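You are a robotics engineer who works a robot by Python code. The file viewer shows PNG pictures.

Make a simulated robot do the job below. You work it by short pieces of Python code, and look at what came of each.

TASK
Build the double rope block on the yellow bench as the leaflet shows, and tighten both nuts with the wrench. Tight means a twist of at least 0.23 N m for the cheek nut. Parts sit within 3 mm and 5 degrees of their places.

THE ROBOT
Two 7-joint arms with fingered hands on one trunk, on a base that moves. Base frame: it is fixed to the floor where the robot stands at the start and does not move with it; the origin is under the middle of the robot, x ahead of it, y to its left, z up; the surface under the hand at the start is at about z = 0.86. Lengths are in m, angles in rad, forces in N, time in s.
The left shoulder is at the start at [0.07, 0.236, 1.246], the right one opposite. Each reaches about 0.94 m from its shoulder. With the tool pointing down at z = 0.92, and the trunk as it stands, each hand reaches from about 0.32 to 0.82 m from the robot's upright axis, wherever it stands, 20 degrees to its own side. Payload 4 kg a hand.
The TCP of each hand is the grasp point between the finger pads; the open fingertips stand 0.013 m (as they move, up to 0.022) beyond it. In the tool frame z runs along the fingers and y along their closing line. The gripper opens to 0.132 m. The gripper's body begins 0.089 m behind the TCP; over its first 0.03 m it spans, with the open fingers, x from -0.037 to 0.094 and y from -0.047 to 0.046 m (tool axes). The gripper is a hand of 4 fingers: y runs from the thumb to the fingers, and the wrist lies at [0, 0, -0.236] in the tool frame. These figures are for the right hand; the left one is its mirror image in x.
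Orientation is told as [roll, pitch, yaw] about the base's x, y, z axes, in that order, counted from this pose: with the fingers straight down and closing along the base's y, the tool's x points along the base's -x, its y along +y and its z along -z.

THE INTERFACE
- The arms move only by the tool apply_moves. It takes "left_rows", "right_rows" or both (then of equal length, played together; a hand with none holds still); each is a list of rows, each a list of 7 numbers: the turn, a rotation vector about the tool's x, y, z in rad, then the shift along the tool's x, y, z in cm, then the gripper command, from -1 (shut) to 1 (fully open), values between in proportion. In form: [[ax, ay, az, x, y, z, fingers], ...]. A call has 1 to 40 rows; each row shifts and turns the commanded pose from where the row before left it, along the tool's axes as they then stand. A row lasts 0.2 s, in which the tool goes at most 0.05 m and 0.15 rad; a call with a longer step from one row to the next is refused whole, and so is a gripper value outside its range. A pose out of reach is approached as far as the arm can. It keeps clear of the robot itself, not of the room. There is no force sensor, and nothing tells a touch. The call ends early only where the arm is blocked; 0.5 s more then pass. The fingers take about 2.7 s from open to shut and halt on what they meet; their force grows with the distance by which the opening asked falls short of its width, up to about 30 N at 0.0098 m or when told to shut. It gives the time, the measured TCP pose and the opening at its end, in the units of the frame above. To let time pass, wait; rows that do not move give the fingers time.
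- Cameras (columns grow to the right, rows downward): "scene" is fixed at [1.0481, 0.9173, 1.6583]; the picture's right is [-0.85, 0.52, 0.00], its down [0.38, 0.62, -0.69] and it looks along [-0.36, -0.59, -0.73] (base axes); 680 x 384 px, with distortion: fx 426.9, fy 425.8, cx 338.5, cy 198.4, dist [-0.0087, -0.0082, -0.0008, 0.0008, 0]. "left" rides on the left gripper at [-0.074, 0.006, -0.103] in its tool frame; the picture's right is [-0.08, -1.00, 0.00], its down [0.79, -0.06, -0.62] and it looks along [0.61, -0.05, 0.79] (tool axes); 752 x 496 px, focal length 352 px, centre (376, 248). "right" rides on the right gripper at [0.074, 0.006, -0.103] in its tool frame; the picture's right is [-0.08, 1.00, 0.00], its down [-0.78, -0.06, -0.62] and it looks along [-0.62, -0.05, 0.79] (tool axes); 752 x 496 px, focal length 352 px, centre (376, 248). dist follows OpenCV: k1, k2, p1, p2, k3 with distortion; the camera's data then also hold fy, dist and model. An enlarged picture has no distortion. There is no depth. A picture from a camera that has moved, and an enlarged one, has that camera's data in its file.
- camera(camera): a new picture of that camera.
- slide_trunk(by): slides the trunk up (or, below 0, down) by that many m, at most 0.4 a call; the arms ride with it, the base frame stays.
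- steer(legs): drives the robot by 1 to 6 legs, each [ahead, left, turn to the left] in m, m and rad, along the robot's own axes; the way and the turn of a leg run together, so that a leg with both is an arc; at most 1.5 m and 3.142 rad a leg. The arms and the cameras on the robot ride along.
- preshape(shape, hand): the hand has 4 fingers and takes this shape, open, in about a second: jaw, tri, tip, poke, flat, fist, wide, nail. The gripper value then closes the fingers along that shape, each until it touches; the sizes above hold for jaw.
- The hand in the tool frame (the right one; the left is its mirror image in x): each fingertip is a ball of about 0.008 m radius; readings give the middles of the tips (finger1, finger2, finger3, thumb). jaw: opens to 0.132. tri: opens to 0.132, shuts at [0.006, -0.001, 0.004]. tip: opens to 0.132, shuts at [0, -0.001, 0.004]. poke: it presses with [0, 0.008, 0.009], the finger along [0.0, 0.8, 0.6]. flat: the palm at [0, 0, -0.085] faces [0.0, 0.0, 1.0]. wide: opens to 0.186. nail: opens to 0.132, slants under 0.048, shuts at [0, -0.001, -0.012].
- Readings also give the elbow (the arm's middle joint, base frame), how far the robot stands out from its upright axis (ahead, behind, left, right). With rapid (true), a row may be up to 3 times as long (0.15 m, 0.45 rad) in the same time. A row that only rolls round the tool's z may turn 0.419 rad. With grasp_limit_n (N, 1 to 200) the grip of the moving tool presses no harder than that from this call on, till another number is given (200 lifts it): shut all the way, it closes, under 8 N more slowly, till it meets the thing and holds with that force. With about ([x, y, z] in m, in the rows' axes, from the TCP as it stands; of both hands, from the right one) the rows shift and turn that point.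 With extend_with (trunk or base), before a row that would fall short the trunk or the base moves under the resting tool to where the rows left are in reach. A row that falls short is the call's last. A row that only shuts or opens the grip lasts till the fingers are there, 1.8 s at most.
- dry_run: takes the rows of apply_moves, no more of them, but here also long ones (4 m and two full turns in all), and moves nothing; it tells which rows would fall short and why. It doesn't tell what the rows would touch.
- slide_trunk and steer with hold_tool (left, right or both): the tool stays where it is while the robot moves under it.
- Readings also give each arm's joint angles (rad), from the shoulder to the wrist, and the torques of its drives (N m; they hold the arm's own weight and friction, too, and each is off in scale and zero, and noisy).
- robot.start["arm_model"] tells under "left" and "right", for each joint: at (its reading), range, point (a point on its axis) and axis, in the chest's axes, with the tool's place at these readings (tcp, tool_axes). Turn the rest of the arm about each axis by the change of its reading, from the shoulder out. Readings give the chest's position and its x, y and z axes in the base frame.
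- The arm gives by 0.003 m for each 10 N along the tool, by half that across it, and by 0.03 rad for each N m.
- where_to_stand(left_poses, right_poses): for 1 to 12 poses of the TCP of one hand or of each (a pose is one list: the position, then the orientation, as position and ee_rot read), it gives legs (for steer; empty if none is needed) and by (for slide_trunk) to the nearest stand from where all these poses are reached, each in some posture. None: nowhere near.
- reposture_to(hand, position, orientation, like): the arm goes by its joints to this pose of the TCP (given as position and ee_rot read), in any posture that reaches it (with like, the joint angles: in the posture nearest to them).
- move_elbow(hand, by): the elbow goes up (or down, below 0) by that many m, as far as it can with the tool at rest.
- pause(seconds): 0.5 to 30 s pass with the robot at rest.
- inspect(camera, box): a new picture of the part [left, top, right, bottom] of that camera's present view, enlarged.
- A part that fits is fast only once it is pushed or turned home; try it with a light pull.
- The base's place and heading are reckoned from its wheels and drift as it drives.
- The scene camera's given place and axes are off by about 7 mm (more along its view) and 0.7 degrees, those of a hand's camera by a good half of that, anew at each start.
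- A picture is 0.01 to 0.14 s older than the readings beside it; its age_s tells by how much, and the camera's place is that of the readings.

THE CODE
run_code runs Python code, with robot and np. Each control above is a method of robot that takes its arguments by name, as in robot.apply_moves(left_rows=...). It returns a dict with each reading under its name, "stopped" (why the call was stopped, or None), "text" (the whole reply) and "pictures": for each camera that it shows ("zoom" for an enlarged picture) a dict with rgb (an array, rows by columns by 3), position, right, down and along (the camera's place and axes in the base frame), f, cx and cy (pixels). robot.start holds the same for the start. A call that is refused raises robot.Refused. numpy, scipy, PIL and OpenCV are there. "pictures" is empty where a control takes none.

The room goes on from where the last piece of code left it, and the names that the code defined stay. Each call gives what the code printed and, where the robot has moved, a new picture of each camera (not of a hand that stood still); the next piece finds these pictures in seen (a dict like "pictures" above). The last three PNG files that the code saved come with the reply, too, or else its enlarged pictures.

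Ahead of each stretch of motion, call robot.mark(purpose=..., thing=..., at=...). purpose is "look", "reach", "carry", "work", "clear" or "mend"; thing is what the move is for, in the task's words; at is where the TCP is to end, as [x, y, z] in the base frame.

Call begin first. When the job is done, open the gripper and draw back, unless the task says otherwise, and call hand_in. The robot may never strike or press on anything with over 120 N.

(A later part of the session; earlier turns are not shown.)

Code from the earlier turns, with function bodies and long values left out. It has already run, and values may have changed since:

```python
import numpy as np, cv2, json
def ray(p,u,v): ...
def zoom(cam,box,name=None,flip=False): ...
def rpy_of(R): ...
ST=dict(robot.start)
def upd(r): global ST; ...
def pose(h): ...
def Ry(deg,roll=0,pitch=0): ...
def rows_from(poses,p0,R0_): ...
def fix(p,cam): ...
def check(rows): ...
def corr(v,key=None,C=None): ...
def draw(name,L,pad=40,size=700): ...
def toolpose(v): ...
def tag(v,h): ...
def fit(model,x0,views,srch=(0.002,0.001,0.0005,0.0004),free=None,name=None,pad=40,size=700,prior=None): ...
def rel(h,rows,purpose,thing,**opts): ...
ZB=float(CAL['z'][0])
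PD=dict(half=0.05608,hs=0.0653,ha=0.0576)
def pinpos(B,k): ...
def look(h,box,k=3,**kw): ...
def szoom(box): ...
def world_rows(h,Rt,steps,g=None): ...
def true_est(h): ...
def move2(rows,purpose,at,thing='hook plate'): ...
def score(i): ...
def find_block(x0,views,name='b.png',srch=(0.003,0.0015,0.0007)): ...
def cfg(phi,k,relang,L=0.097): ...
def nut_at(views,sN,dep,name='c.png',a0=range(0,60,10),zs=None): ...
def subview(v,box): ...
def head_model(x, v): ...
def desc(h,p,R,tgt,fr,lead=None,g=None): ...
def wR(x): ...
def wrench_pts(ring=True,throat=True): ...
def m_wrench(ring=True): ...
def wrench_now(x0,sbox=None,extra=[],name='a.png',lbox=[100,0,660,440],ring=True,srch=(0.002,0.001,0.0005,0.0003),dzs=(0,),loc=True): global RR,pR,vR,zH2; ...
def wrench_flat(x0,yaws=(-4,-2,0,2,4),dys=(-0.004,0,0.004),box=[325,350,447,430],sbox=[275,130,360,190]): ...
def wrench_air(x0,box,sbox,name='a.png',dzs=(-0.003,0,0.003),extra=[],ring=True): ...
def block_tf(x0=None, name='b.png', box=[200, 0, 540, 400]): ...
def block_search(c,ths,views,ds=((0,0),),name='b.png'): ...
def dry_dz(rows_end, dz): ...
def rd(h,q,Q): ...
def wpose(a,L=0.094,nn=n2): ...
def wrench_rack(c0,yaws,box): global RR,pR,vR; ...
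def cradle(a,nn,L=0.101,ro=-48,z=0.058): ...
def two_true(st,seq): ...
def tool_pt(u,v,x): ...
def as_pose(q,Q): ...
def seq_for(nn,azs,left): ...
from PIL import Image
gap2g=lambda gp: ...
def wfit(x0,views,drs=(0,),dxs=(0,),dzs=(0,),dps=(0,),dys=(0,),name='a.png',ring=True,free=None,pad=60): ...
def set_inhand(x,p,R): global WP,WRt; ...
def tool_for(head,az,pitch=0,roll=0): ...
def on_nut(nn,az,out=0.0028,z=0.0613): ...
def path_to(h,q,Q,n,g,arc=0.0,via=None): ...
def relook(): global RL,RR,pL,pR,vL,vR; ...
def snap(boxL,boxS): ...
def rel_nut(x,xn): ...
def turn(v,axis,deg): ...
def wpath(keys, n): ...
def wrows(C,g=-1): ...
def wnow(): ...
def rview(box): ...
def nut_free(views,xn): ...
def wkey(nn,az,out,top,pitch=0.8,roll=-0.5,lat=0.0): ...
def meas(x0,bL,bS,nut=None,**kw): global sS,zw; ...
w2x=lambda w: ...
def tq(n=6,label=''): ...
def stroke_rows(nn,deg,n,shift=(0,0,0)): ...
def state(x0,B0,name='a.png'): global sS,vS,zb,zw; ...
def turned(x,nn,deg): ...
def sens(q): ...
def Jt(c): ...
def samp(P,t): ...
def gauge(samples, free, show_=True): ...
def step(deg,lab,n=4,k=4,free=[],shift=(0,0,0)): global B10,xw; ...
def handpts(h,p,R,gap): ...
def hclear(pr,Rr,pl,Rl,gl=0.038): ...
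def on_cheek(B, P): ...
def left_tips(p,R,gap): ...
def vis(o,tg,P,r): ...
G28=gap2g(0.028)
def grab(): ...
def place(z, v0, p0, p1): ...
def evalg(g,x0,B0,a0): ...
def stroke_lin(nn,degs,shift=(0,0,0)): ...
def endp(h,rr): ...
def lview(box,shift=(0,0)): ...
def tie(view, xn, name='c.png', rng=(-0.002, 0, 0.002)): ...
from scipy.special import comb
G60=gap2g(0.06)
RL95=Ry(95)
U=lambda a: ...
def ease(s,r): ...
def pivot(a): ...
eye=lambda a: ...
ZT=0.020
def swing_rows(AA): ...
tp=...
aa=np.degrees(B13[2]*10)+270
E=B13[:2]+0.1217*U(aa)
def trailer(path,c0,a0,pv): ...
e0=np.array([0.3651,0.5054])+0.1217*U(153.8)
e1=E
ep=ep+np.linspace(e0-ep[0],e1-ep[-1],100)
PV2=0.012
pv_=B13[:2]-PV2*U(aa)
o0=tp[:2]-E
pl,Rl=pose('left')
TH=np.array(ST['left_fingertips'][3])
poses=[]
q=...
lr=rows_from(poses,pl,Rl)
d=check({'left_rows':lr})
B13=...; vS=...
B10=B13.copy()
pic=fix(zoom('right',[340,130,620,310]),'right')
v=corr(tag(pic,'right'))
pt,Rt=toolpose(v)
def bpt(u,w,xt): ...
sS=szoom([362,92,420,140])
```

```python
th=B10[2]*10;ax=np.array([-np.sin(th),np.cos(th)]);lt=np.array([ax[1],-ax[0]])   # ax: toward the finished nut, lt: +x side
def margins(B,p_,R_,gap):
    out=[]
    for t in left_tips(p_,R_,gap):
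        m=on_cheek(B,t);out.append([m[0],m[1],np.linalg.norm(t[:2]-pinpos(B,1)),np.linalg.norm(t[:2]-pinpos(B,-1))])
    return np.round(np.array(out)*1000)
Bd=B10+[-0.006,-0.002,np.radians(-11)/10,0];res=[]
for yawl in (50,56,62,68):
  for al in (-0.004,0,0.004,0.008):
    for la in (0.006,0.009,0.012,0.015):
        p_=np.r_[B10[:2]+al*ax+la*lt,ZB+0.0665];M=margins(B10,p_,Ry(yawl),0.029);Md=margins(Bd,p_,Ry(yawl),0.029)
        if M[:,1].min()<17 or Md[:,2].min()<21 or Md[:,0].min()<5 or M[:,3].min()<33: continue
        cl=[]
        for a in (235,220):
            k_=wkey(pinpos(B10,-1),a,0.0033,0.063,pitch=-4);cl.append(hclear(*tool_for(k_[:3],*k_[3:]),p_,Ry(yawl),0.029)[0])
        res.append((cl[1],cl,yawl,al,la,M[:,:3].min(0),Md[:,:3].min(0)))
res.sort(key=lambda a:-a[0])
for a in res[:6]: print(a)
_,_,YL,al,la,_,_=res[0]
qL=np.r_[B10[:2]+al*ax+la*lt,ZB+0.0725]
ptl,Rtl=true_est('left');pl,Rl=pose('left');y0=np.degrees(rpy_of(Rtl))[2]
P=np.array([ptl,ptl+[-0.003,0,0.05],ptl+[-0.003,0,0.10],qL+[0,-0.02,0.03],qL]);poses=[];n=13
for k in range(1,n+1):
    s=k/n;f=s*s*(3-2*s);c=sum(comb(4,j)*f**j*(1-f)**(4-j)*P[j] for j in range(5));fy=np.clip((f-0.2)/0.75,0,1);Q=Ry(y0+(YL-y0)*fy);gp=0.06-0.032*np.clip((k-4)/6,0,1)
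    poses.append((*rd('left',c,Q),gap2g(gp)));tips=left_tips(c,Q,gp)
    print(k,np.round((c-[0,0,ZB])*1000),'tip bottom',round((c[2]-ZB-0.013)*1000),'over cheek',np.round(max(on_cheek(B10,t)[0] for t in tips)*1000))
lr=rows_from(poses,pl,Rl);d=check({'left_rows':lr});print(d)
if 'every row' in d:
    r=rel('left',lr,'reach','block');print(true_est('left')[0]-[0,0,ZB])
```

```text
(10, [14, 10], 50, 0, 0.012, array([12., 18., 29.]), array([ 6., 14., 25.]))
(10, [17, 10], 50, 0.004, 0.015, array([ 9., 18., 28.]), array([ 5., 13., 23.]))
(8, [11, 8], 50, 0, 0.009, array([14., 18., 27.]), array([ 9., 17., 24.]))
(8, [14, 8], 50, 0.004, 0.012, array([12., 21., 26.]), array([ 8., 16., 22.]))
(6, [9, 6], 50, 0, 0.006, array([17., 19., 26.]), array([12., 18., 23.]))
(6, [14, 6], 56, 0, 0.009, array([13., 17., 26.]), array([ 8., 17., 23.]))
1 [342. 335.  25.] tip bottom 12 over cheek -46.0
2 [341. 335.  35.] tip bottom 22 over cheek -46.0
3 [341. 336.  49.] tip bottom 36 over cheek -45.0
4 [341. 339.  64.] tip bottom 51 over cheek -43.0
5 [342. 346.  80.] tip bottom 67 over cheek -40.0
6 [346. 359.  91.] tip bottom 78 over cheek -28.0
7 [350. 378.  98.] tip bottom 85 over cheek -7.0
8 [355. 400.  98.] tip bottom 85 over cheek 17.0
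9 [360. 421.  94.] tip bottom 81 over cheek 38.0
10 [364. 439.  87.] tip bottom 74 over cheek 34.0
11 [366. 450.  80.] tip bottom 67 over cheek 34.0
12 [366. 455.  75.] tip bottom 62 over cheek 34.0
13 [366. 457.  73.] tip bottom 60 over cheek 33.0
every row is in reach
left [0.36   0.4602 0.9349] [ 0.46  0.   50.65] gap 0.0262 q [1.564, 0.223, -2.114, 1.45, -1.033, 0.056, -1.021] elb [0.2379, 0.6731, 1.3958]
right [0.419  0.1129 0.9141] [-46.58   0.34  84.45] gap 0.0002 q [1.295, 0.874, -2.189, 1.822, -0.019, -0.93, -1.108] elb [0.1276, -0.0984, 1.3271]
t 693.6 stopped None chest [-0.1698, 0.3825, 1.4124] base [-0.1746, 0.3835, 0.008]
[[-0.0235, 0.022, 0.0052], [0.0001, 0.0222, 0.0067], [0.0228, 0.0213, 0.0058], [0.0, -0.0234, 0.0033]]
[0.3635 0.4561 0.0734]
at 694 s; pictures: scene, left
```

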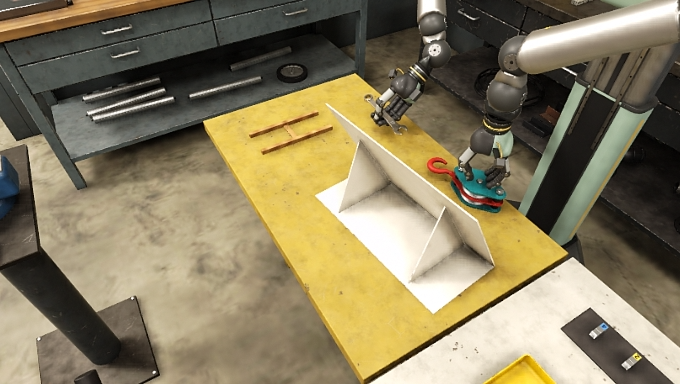

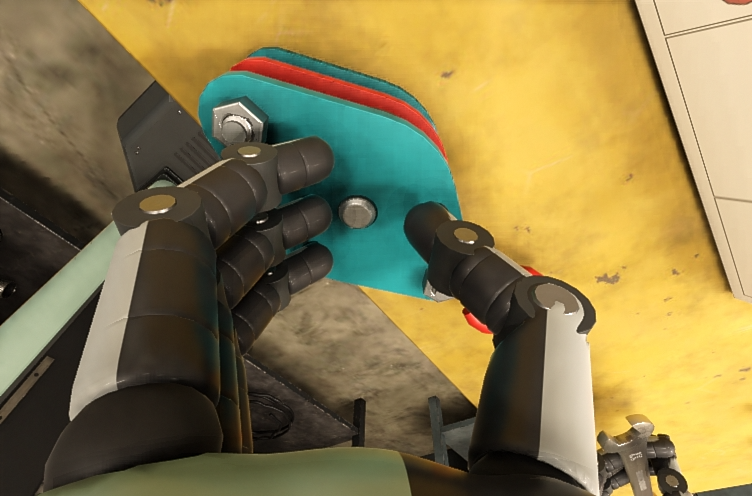

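```python
pt,Rt=toolpose(v)
PIP=bpt(540,285,0.0232+0.0108);DIP=bpt(275,128,0.0232+0.0100);print('middle joint',np.round(PIP*1000,1),'r',np.round((bpt(667,300,0.0232+0.0100)-PIP)*1000,1),'distal joint',np.round(DIP*1000,1),'r',np.round((bpt(345,135,0.0232+0.0095)-DIP)*1000,1))
ft=np.array(ST['right_fingertips']);print(ft)
vR,pR,RR=look('right',[100,0,752,440])
zz=subview(vR,[350,380,490,490]);sS=szoom([350,85,420,145])
x=wfit(w2x(wnow()),[zz,sS],dxs=(-0.004,-0.002,0),dzs=(-0.002,0.002),drs=(0,-5),pad=40)
xw=x.copy();set_inhand(xw,pR,RR);print(np.degrees(rpy_of(RR)))
# finger 3 joints by two cameras is not possible; take its pins from the scene picture at its known plane
def bps(view,u,w,xt):
    o,d=ray(view,u,w);o=RR.T@(o-pR);d=RR.T@d;return o+d*(xt-o[0])/d[0]
sS=szoom([362,92,420,140])
print('finger 3 middle joint',np.round(bps(sS,403,213,-0.0229-0.0108)*1000,1),'distal',np.round(bps(sS,317,258,-0.0229-0.010)*1000,1),'nail',np.round(bps(sS,243,272,-0.0229)*1000,1),np.round(bps(sS,222,255,-0.0005)*1000,1))
```

```text
middle joint [ 34.   32.9 -43.6] r [-0.8  8.4 -1.6] distal joint [ 33.2  18.2 -14.8] r [-0.5  6.5 -1.5]
[[ 0.0232  0.0003  0.0043]
 [ 0.0005  0.008   0.0067]
 [-0.0233 -0.0018  0.0041]
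 [-0.0005 -0.0012  0.0026]]
located n=1531 med=0.12mm d= [ 0.29  1.37  0.31 -1.97  0.44 -0.99] sd [0.07 0.06 0.06 0.07 0.09 0.14]
tcp [0.4193 0.1079 0.9158] [-46.6    0.45  83.82]
88.8 [404.93 196.11  66.75] [266.21   1.08 -10.68] n=131/192 med=0.081mm in=0.74
85.4 [404.94 196.07  66.76] [266.23   0.71 -10.54] n=136/192 med=0.112mm in=0.71
60.8 [401.47 195.02  63.67] [265.52   0.04 -10.24] n=113/192 med=0.127mm in=0.65
head top in tool [-86.1   6.8 -26.3]
[-46.5962   0.4535  83.8153]
finger 3 middle joint [-33.7  30.5 -41.9] distal [-32.9  13.8 -10.5] nail [-22.9   0.7  10.8] [-0.5 10.4 13.8]
at 702 s; pictures: a.png
```

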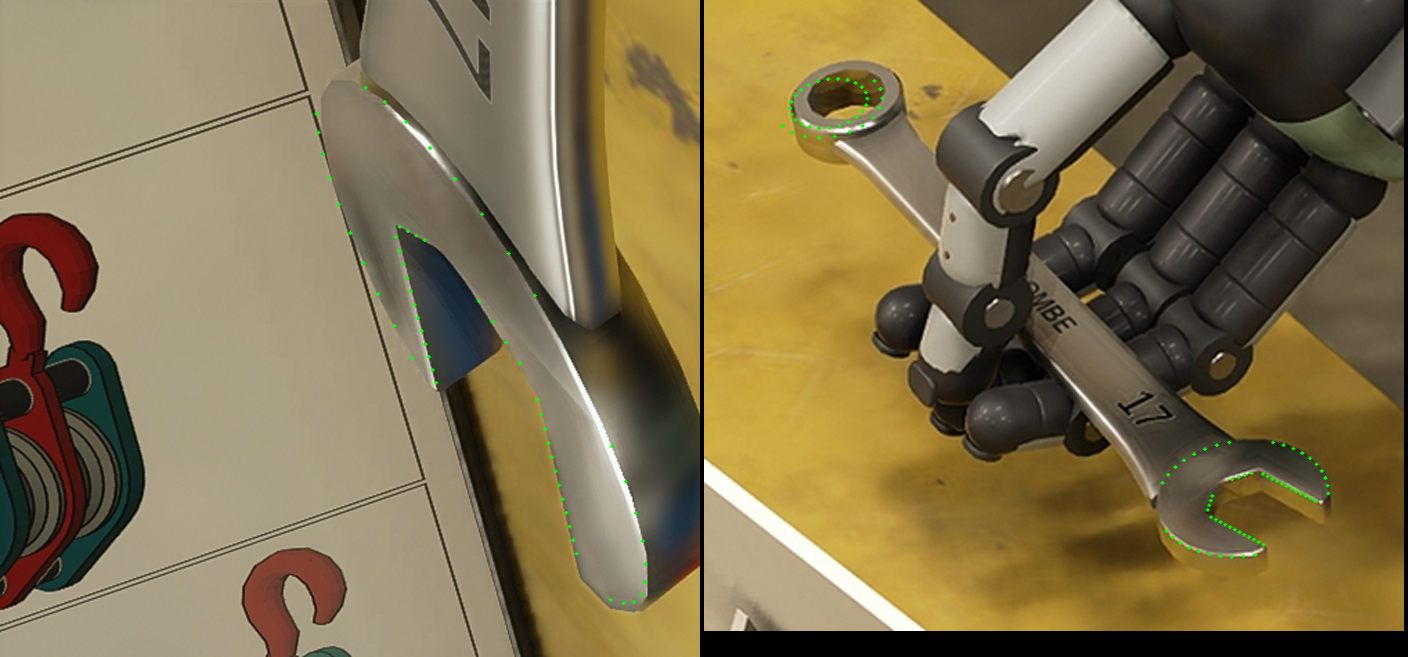

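```python
x1=nut_at([vS],pinpos(B10,-1),-0.0038,a0=(10,17,24),name='a.png');print('nut 1 rel',(np.degrees(x1[4]*10-B10[2]*10))%60)
x2=nut_at([vS],pinpos(B10,1),-0.004,a0=(0,7,14),name='c.png');print('nut 2 rel',(np.degrees(x2[4]*10-B10[2]*10))%60)
vL,pL,RL=look('left',[60,0,752,440]);pL0=pose('left');print(np.round((pL-true_est('left')[0])*1000,2))
zb=lview([185,35,480,320]);vS2=szoom([435,150,520,220])
Bl=find_block(B10,[zb],name=None,srch=(0.002,0.001,0.0005));Bs=find_block(B10,[vS2],name='b.png',srch=(0.002,0.001,0.0005));off=Bs[:2]-Bl[:2]
z2=lview([200,85,280,155],off);x2=nut_at([z2],pinpos(Bs,1),-0.004,a0=(0,7,14),name='c.png');print('nut 2 rel',(np.degrees(x2[4]*10-Bl[2]*10))%60)
```

```text
nut [365.5 399.9] top over stud top -3.9 ang 18.7 n=85/85 med=0.308mm in=0.48
nut 1 rel 7.413483173685804
nut [343.5 509.4] top over stud top -4.56 ang 8.5 n=80/85 med=0.153mm in=0.54
nut 2 rel 57.21980569829347
located n=680 med=0.14mm d= [-1.69 -0.52 -0.78 -0.36 -0.92 -0.96] sd [0.11 0.06 0.12 0.21 0.35 0.18]
tcp [0.3633 0.4571 0.9361] [ 0.34 -0.08 50.1 ]
[-0.19  1.02  1.17]
block [354.6 454.3] 11.1 n=114/152 med=0.139mm in=0.61
block [354.6 454.4] 11.2 n=127/152 med=0.179mm in=0.51
nut [344.2 509.8] top over stud top -3.81 ang 7.7 n=73/85 med=0.033mm in=0.93
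nut 2 rel 56.620867425097266
at 710 s; pictures: a.png, b.png, c.png
```

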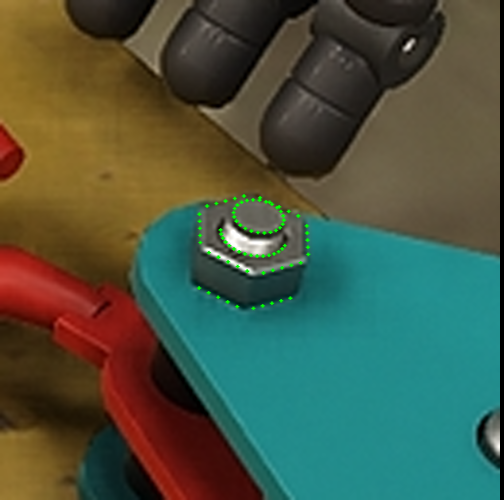

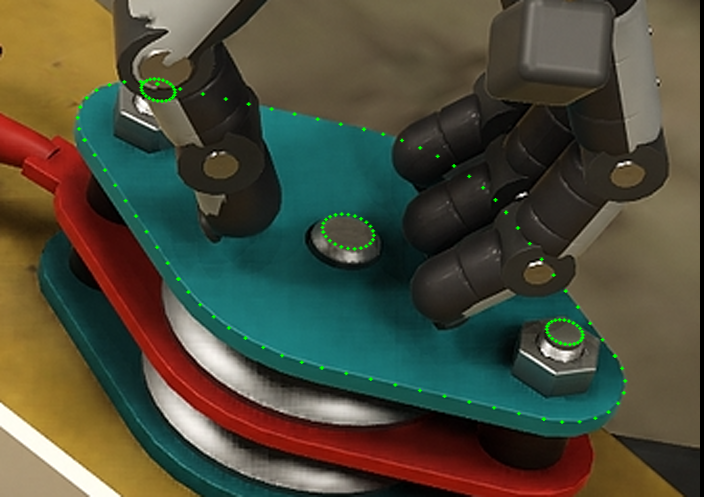

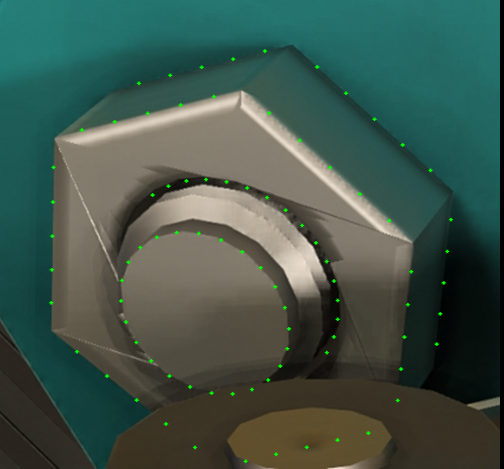

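```python
B10=Bs.copy()
zz=subview(vR,[350,380,490,490]);sS=szoom([350,85,420,145])
x=wfit(xw,[zz,sS],pad=40);print('moved',np.round((x[:3]-xw[:3])*1000,2))
if np.linalg.norm(x[:3]-xw[:3])<0.002:
    xw=x.copy();set_inhand(xw,*true_est('right'))
    n1=pinpos(B10,-1);AZ=np.degrees(B10[2]*10)+6.2+255;print(n1,AZ)
    w0=wnow();w3=wkey(n1,AZ,0.0245,0.0635,pitch=-2.5,roll=-4);w2=wkey(n1,AZ,0.06,0.069,pitch=-2.5,roll=-4.5);w1=w0+[0,0.05,0.006,1,-1.5,3]
    C=wpath([w0,w1,w2,w3],15)
    for c_ in C[::2]:
        q,Q=tool_for(c_[:3],*c_[3:]);print(np.round((q-[0,0,ZB])*1000),np.round(np.degrees(rpy_of(Q)),1),hclear(q,Q,*true_est('left'),0.028)[0])
    rows=wrows(C);d=check({'right_rows':rows});print(d)
    if 'every row' in d: r=rel('right',rows,'carry','wrench');print(wnow())
```

```text
84.2 [404.79 196.24  66.79] [265.93   1.35 -11.  ] n=145/192 med=0.101mm in=0.65
moved [-0.14  0.13  0.04]
head top in tool [-86.    5.5 -27.1]
[0.3655 0.3994] 272.38329135987397
[419. 110.  53.] [-46.7   0.4  83.9] 214
[419. 125.  55.] [-47.5   0.8  84.3] 199
[418. 155.  58.] [-49.    1.5  85.3] 170
[414. 194.  60.] [-50.7   2.4  86.9] 132
[409. 235.  61.] [-52.2   3.3  88.6] 96
[404. 266.  60.] [-53.2   3.7  89.7] 71
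[400. 284.  58.] [-53.6   3.9  90.1] 59
[398. 289.  58.] [-53.7   3.9  90.1] 56
every row is in reach
left [0.3613 0.4603 0.9336] [ 0.34  0.06 50.59] gap 0.0277 q [1.562, 0.222, -2.114, 1.447, -1.031, 0.054, -1.021] elb [0.2387, 0.6729, 1.3946]
right [0.399  0.2942 0.9218] [-53.97   3.9   90.76] gap 0.0002 q [1.211, 0.466, -2.19, 1.792, 0.075, -1.292, -1.155] elb [0.1913, 0.0159, 1.2845]
t 717.5 stopped None chest [-0.1705, 0.3831, 1.4129] base [-0.1746, 0.3835, 0.008]
[[0.0232, 0.0003, 0.0043], [0.0005, 0.008, 0.0067], [-0.0233, -0.0018, 0.0041], [-0.0005, -0.0012, 0.0026]]
[  0.3754   0.3761   0.9275 272.4313  -2.4788  -3.7566]
at 718 s; pictures: scene, right, a.png
```

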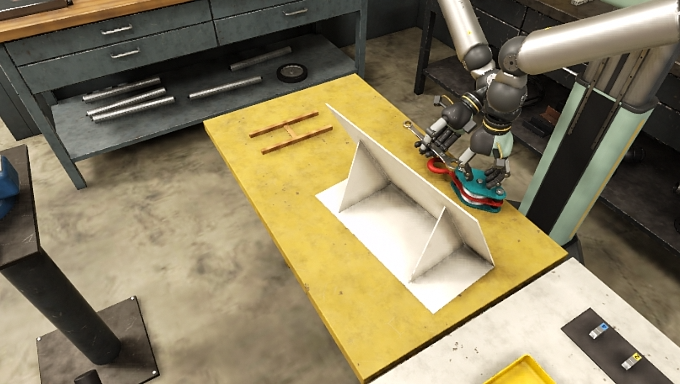

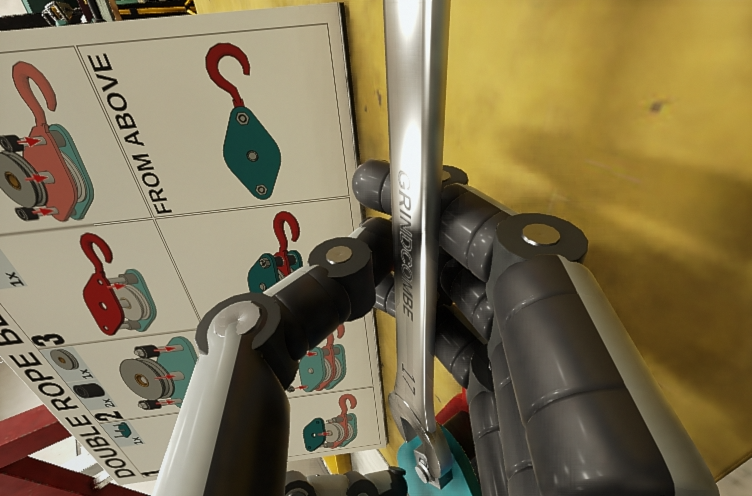

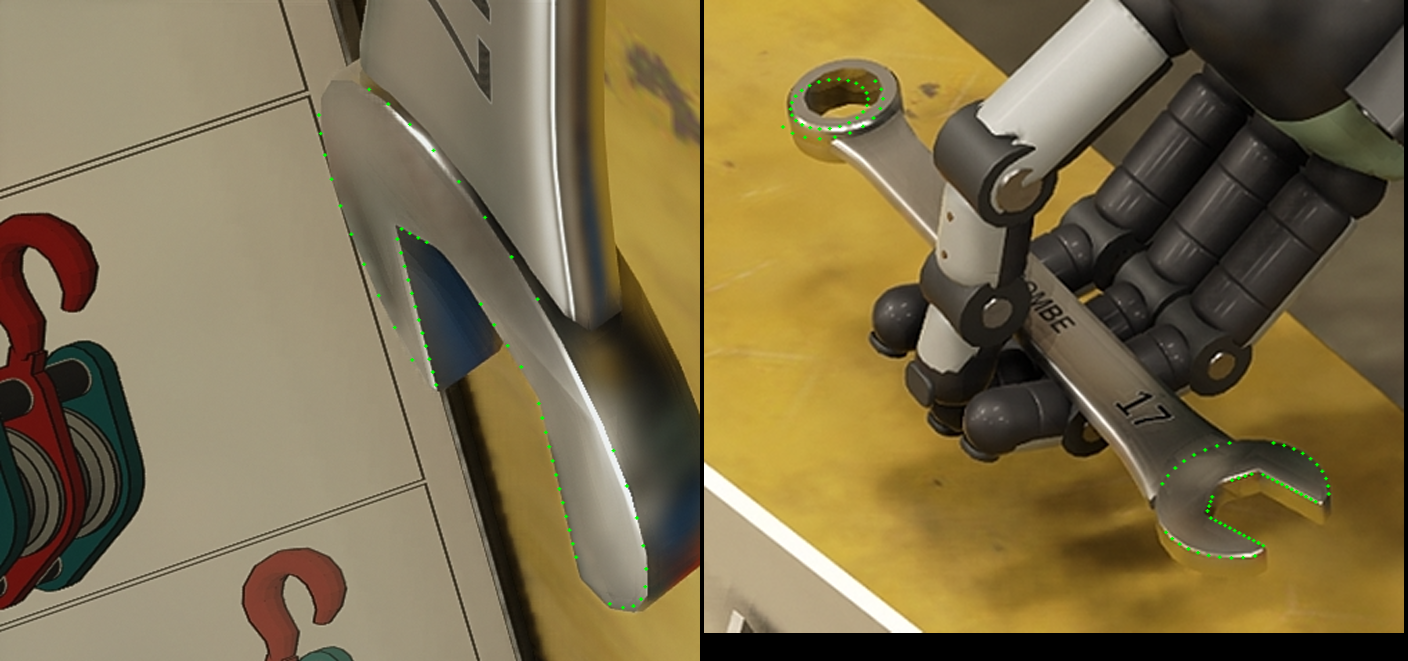

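```python
zz=rview([370,380,490,494]);sS=szoom([435,148,481,178]);sH=szoom([395,112,465,180]);zn=lview([405,255,465,310],off)
xn=np.r_[n1,ZB+PD['hs'],-0.0038,np.radians(17.4)/10]
sh=tie(zz,xn,rng=(-0.003,-0.001,0.001,0.003));zz['position']=zz['position']+sh
xr=nut_at([zz],n1,-0.0038,a0=(13,17,21),name='c.png')
x=wfit(w2x(wnow()),[zz,sS],ring=False,pad=60,dxs=(-0.002,0,0.002),dzs=(-0.002,0,0.002));rel_nut(x,xn)
Image.fromarray(sH['rgb']).save('/tmp/s.png')
```

```text
tie [ 1.39 -0.93] n=54/85 med=0.084mm in=0.91
nut [365.5 399.2] top over stud top -3.74 ang 17.2 n=55/85 med=0.077mm in=0.82
74.5 [374.02 376.12  64.77] [272.14  -3.6   -3.12] n=98/120 med=0.078mm in=0.84
74.3 [374.02 376.11  64.77] [272.16  -3.59  -3.1 ] n=99/120 med=0.069mm in=0.82
73.7 [374.   376.12  64.77] [272.09  -3.59  -3.16] n=100/120 med=0.083mm in=0.82
out 24.7 lateral(ccw side +) 1.3 top 64.8 az 272.1 nut-az 0.3 pitch -3.6 roll -3.1
at 720 s; pictures: c.png, a.png, s.png
```

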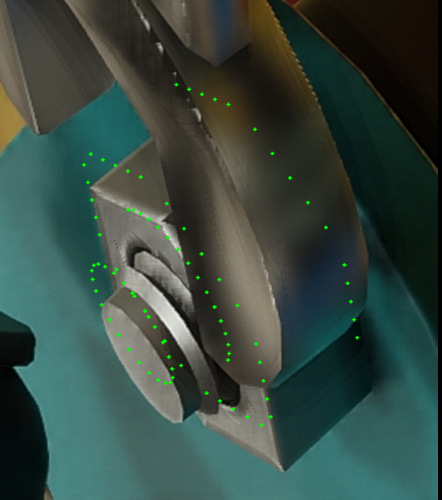

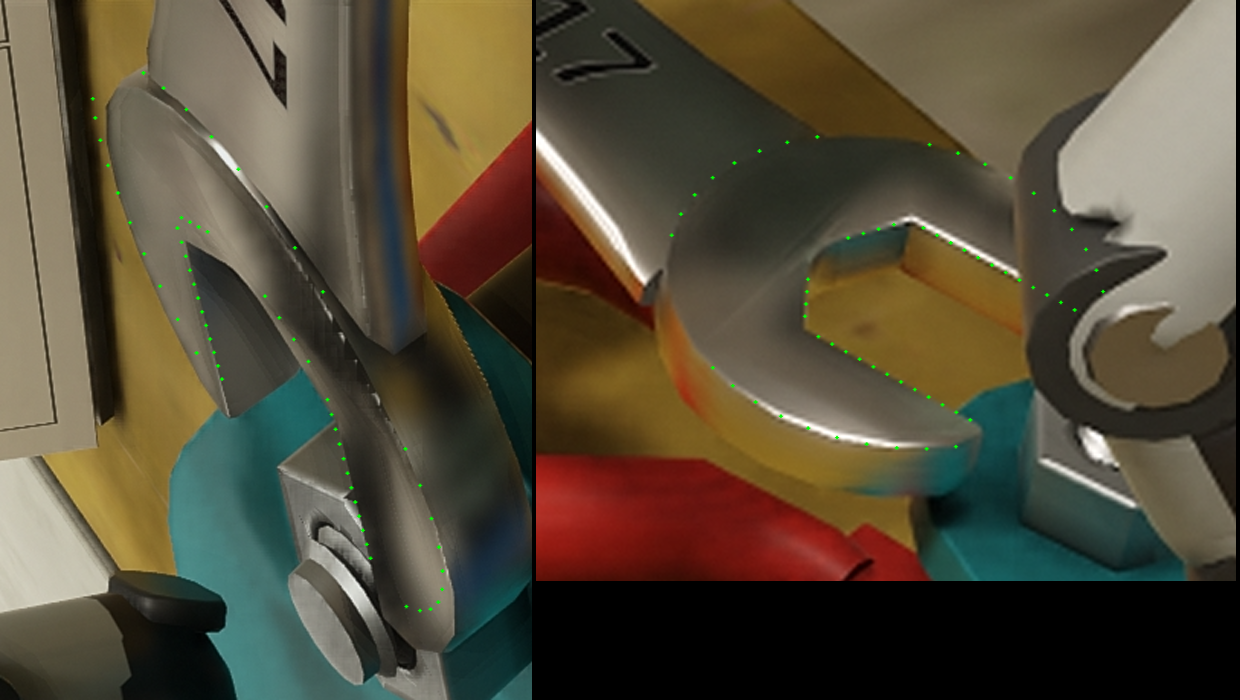

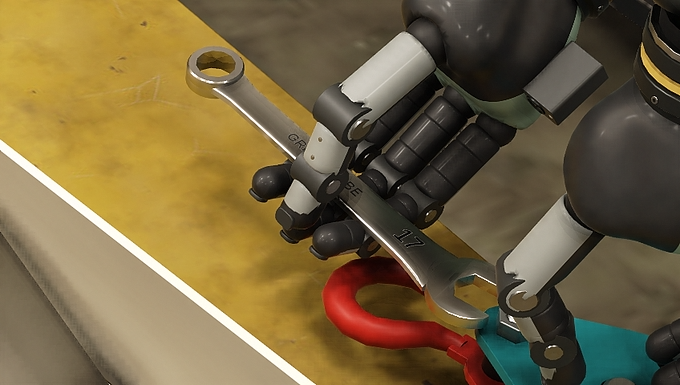

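```python
vR,pR,RR=look('right',[330,0,752,440]);print(np.round((pR-true_est('right')[0])*1000,2))
zz=subview(vR,[370,380,490,494])
sh=tie(zz,xn,rng=(-0.004,-0.002,0,0.002,0.004));zz['position']=zz['position']+sh
xr=nut_at([zz],n1,-0.0038,a0=(13,17,21),name='c.png')
x=wfit(x,[zz,sS],ring=False,pad=60,dxs=(-0.002,0,0.002),dzs=(-0.002,0,0.002));rel_nut(x,xn)
```

```text
located n=13 med=0.22mm d= [ 0.47  0.29  0.32  0.09 -0.18  0.17] sd [0.63 0.37 0.76 1.47 1.46 1.96]
tcp [0.3997 0.2897 0.9221] [-53.93   3.88  90.16]
[-1.06 -0.02  0.34]
tie [-0.26  0.33] n=65/85 med=0.049mm in=0.95
nut [365.4 399.3] top over stud top -3.71 ang 20.6 n=67/85 med=0.042mm in=0.94
99.8 [373.88 376.01  64.61] [271.36  -2.52  -3.79] n=107/120 med=0.040mm in=0.97
99.8 [373.87 376.02  64.61] [271.3   -2.52  -3.77] n=107/120 med=0.040mm in=0.97
99.7 [373.88 376.02  64.61] [271.36  -2.52  -3.79] n=107/120 med=0.041mm in=0.97
out 24.8 lateral(ccw side +) 1.5 top 64.6 az 271.4 nut-az 1.0 pitch -2.5 roll -3.8
at 725 s; pictures: c.png, a.png
```

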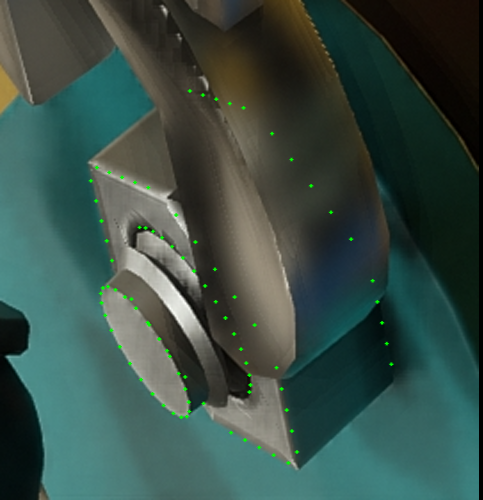

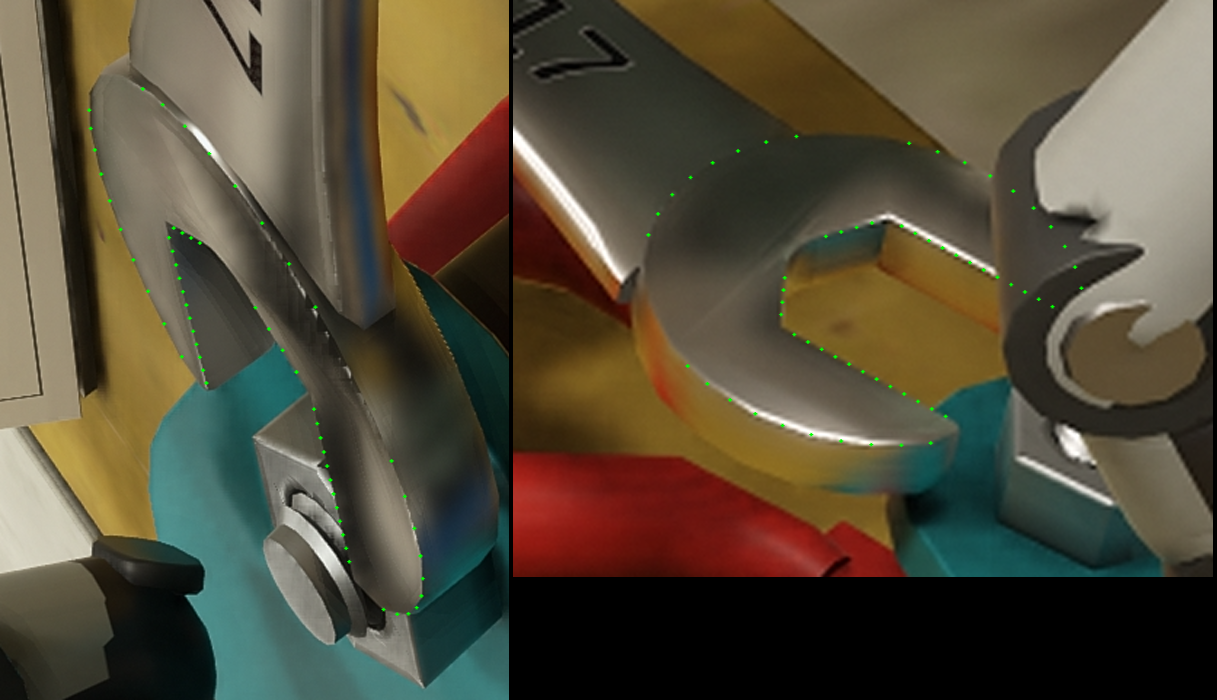

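```python
sn=szoom([458,158,476,176])
xr=nut_at([zz,sn],n1,-0.0038,a0=(16,18,20,22),name='c.png')
xr2=nut_at([sn],n1,-0.0038,a0=(16,18,20,22),name='b.png')
```

```text
nut [365.6 399.7] top over stud top -3.82 ang 18.7 n=105/165 med=0.097mm in=0.89
nut [365.7 399.9] top over stud top -3.72 ang 17.4 n=38/85 med=0.068mm in=0.79
at 727 s; pictures: c.png, b.png
```

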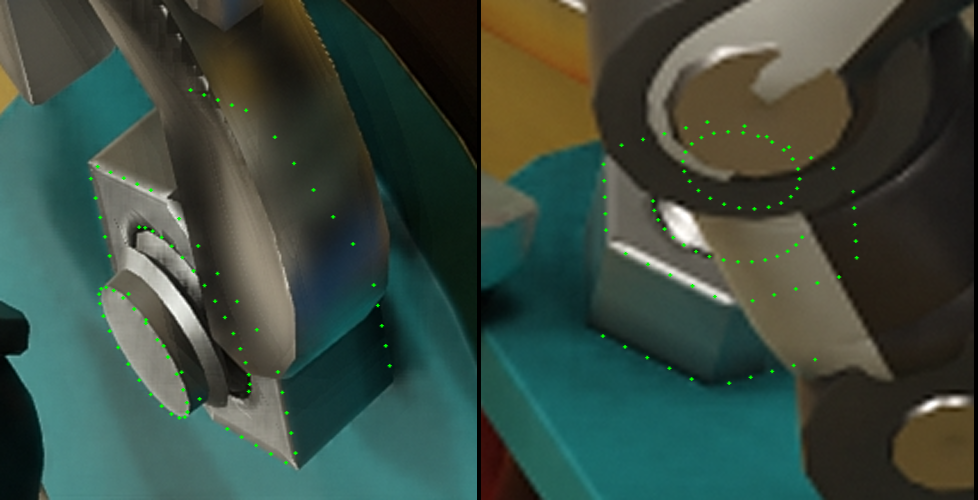

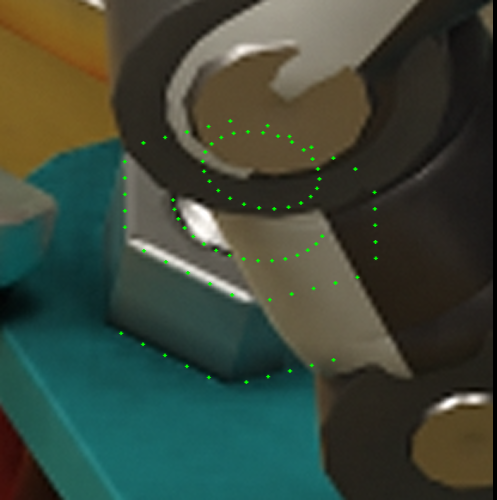

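```python
xn1=np.r_[0.36555,0.39955,ZB+PD['hs'],-0.0038,np.radians(17.7)/10];xw=x.copy();set_inhand(xw,*true_est('right'));AZ=272.7
C=np.array([wkey(xn1,AZ,o,tp,pitch=-2.5,roll=-3.2) for o,tp in [(0.0242,0.0635),(0.0228,0.0631),(0.021,0.063),(0.019,0.063),(0.0162,0.063),(0.0125,0.0629),(0.0083,0.0628),(0.005,0.0628),(0.003,0.0628)]])
rows=wrows(C);d=check({'right_rows':rows});print(d)
if 'every row' in d:
    r=rel('right',rows,'carry','wrench');print(wnow());L=tq(4,'homeC')
    zz=rview([370,380,490,494]);zz['position']=zz['position']+tie(zz,xn1,name='c.png',rng=(-0.004,-0.002,0,0.002,0.004));sS=szoom([440,150,486,180])
    x=wfit(w2x(wkey(xn1,AZ,0.0035,0.0628,pitch=-2.5,roll=-3.2)),[zz,sS],ring=False,pad=60,dys=(0,0.002,0.018));rel_nut(x,xn1)
    sH=szoom([405,122,475,190]);Image.fromarray(sH['rgb']).save('/tmp/s.png')
```

```text
head top in tool [-85.9   7.5 -27.5]
every row is in reach
left [0.3613 0.4603 0.9335] [ 0.34  0.06 50.59] gap 0.0277 q [1.562, 0.222, -2.114, 1.447, -1.031, 0.054, -1.021] elb [0.2387, 0.6729, 1.3946]
right [0.3921 0.3145 0.9193] [-54.66   3.78  91.62] gap 0.0002 q [1.206, 0.414, -2.206, 1.775, 0.091, -1.314, -1.148] elb [0.197, 0.0309, 1.2757]
t 731.5 stopped None chest [-0.1704, 0.3831, 1.4129] base [-0.1746, 0.3835, 0.008]
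[[0.0232, 0.0003, 0.0043], [0.0005, 0.008, 0.0067], [-0.0233, -0.0018, 0.0041], [-0.0005, -0.0012, 0.0026]]
[  0.3658   0.3959   0.9234 272.234   -2.4196  -3.0991]
homeC first [17.62 -2.34  7.95  8.08  1.39 -0.51 -0.18] mean [17.568 -2.05   8.82   7.993  1.318 -0.478 -0.22 ] sd [0.297 0.259 0.233 0.328 0.016 0.039 0.016]
tie [-0.03 -0.15] n=72/85 med=0.051mm in=0.96
38.2 [366.78 396.62  63.4 ] [264.01  -4.28  -6.49] n=59/120 med=0.066mm in=0.76
37.8 [368.67 379.14  61.95] [282.88  -5.3   -1.08] n=68/120 med=0.105mm in=0.71
27.3 [366.76 395.38  63.08] [269.7   -5.98  -6.89] n=57/120 med=0.115mm in=0.68
out 3.1 lateral(ccw side +) 0.8 top 63.4 az 264.0 nut-az 8.7 pitch -4.3 roll -6.5
at 738 s; pictures: scene, right, c.png, a.png, s.png
```

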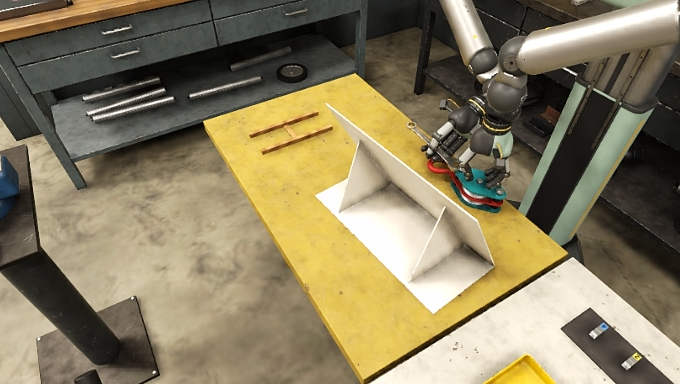

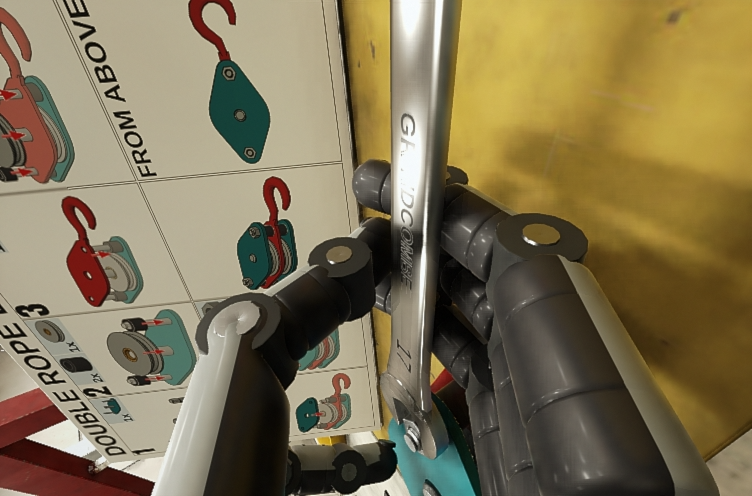

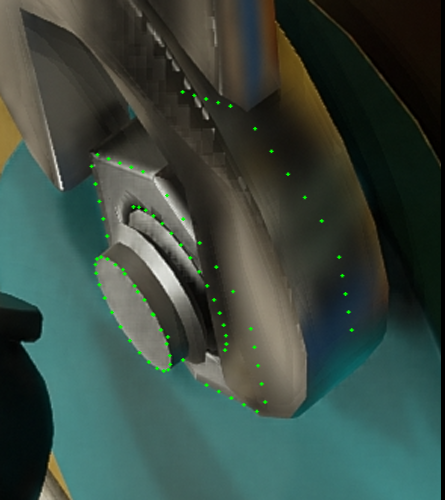

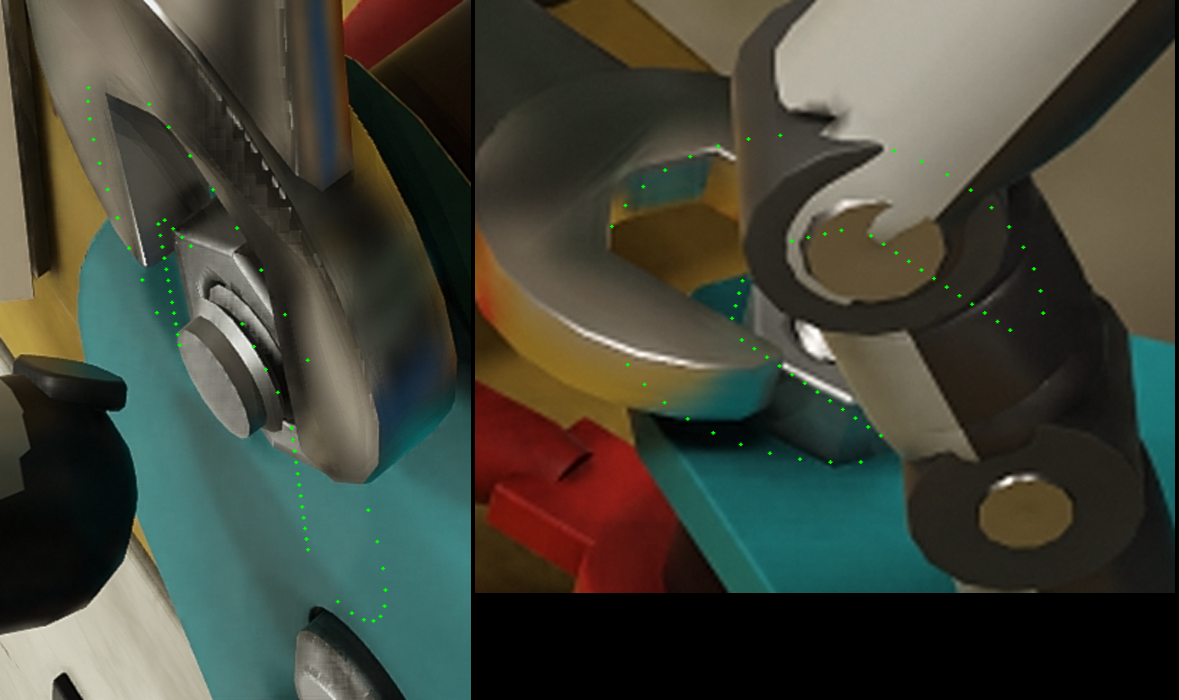

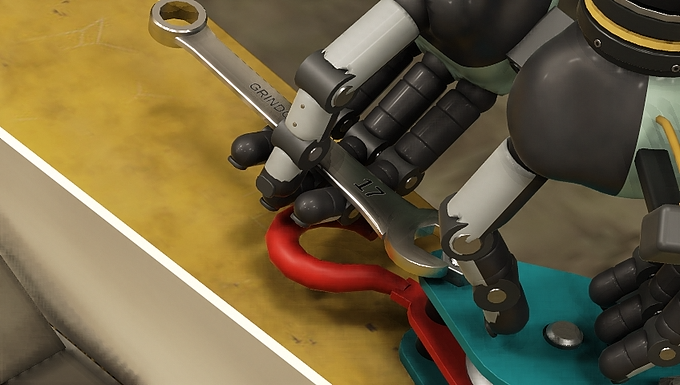

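```python
zz=rview([350,355,490,480]);zz['position']=zz['position']+tie(zz,xn1,name=None,rng=(-0.002,0,0.002));sS=szoom([432,146,480,178]);sR=szoom([400,112,430,135])
x=wfit(w2x(wkey(xn1,AZ,0.0205,0.0628,pitch=-2.5,roll=-3.2)),[zz,sS,sR],pad=60,dys=(-0.0015,0,0.0015),dxs=(-0.001,0.001),dzs=(-0.001,0.001),name='/tmp/x.png');rel_nut(x,xn1)
draw('a.png',[(v,m_wrench()(x,v)[0]) for v in (zz,sS,sR)],40,450)
xr=nut_at([zz],xn1[:2],-0.0038,a0=(14,18,22),name='c.png')
pt,Rt=true_est('right');print('in hand',np.round(Rt.T@(x[:3]-pt)*1000,1))
Bs=find_block(B10,[szoom([435,150,520,220])],name=None,srch=(0.002,0.001,0.0005))
```

```text
tie [-0.04 -0.17] n=73/85 med=0.055mm in=0.93
94.6 [370.54 383.21  64.45] [272.5   -1.91  -0.86] n=119/288 med=0.077mm in=0.86
79.3 [370.48 383.23  64.48] [272.9   -2.01  -0.98] n=114/288 med=0.096mm in=0.78
77.4 [370.5  383.23  64.45] [272.68  -2.53  -0.53] n=115/288 med=0.123mm in=0.78
out 17.1 lateral(ccw side +) -0.1 top 64.5 az 272.5 nut-az 0.2 pitch -1.9 roll -0.9
nut [365.5 399.5] top over stud top -3.74 ang 17.7 n=70/85 med=0.046mm in=0.97
in hand [-73.    3.5 -24.8]
block [354.6 454.4] 11.1 n=113/152 med=0.206mm in=0.45
at 744 s; pictures: a.png, c.png
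```

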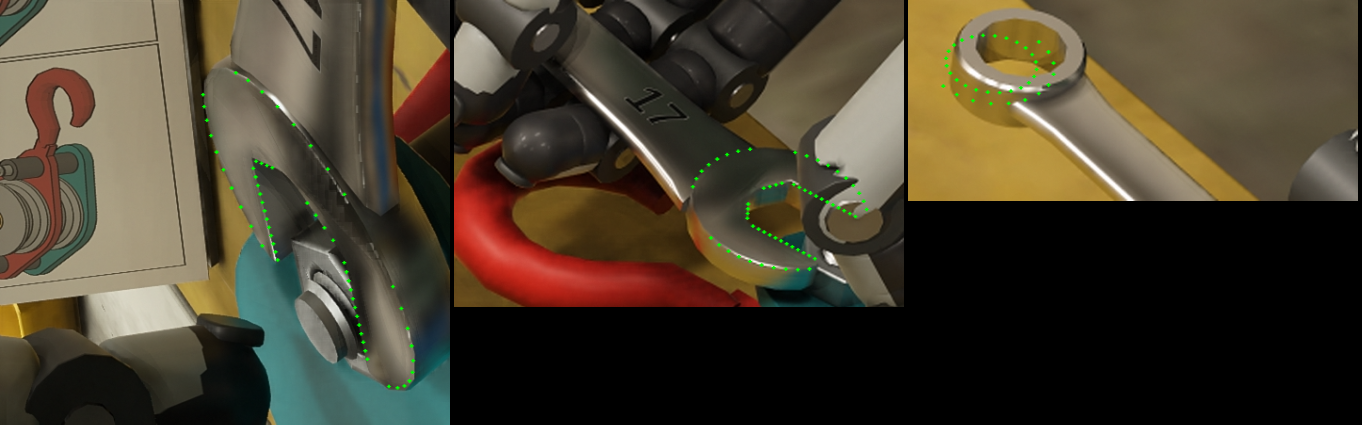

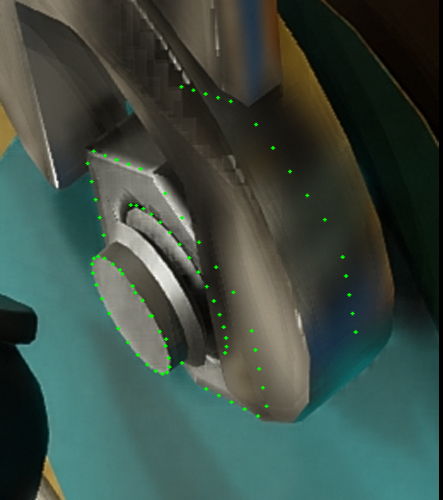

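```python
xw=x.copy();xw[3]=np.radians(271.7)/10;xw[4]=np.radians(-2.4)/10;xw[5]=np.radians(-2.5)/10;set_inhand(xw,*true_est('right'))
w0=wnow();w1=w0.copy();w1[2]-=0.0008;w1[3]=273.0;w1[4]=-6.0;w1[5]=-2.5
rr=wrows(wpath([w0,w1],4))
ptl,Rtl=true_est('left');pl,Rl=pose('left');dzl=ZB+0.0638-ptl[2];print(ptl-[0,0,ZB],dzl)
lr=world_rows('left',Rl,[[0,0,dzl*f] for f in (0.2,0.35,0.3,0.15)],G28)
rows={'left_rows':[[float(a) for a in w] for w in lr],'right_rows':rr};d=check(rows);print(d)
def quick(x0,dys):
    global zz,sS
    zz=rview([350,355,495,490]);sS=szoom([432,146,484,180]);zz['position']=zz['position']+tie(zz,xn1,name=None,rng=(-0.002,0,0.002))
    t=x0[3]*10+np.radians(15);best=[]
    for dd in dys:
        xx=x0.copy();xx[:2]+=dd*np.array([np.cos(t),np.sin(t)]);y,i=fit(m_wrench(False),xx,[zz,sS],srch=(0.002,0.001,0.0005,0.0003));best.append((score(i),y,i))
    _,y,i=max(best,key=lambda a:a[0]);print(i);draw('a.png',[(v,m_wrench(False)(y,v)[0]) for v in (zz,sS)],60,600);rel_nut(y,xn1)
    pt,Rt=true_est('right');print('in hand',np.round(Rt.T@(y[:3]-pt)*1000,1));return y
if 'every row' in d:
    move2(rows,'mend',endp('right',rr),'wrench');upd(robot.pause(seconds=2.0));print(true_est('left')[0]-[0,0,ZB],ST['right_fingertips'])
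    x=quick(w2x(w1),(0,-0.003,-0.006,-0.009,-0.012,-0.014))
```

```text
head top in tool [-73.    3.5 -24.8]
[0.3648 0.4562 0.072 ] -0.008222937168499533
every row is in reach
left [0.3614 0.4612 0.9275] [ 0.34  0.06 50.59] gap 0.0278 q [1.55, 0.218, -2.119, 1.433, -1.025, 0.052, -1.028] elb [0.2359, 0.6708, 1.3935]
right [0.3929 0.3169 0.9243] [-54.55   7.51  93.05] gap 0.0002 q [1.197, 0.414, -2.168, 1.777, 0.03, -1.335, -1.192] elb [0.192, 0.0359, 1.2781]
t 747.6 stopped None chest [-0.1708, 0.3833, 1.4129] base [-0.1746, 0.3835, 0.008]
[0.3648 0.4572 0.066 ] [[0.0226, 0.0052, 0.0057], [-0.0006, 0.0062, 0.0069], [-0.0222, 0.0035, 0.0053], [0.0003, -0.0063, 0.0046]]
tie [-1.78 -0.67] n=74/85 med=0.081mm in=0.88
n=93/120 med=0.050mm in=0.88
out 17.6 lateral(ccw side +) -0.7 top 65.2 az 269.4 nut-az 3.3 pitch -3.8 roll -2.1
in hand [-70.3   3.7 -25.2]
at 750 s; pictures: scene, right, left, a.png
```

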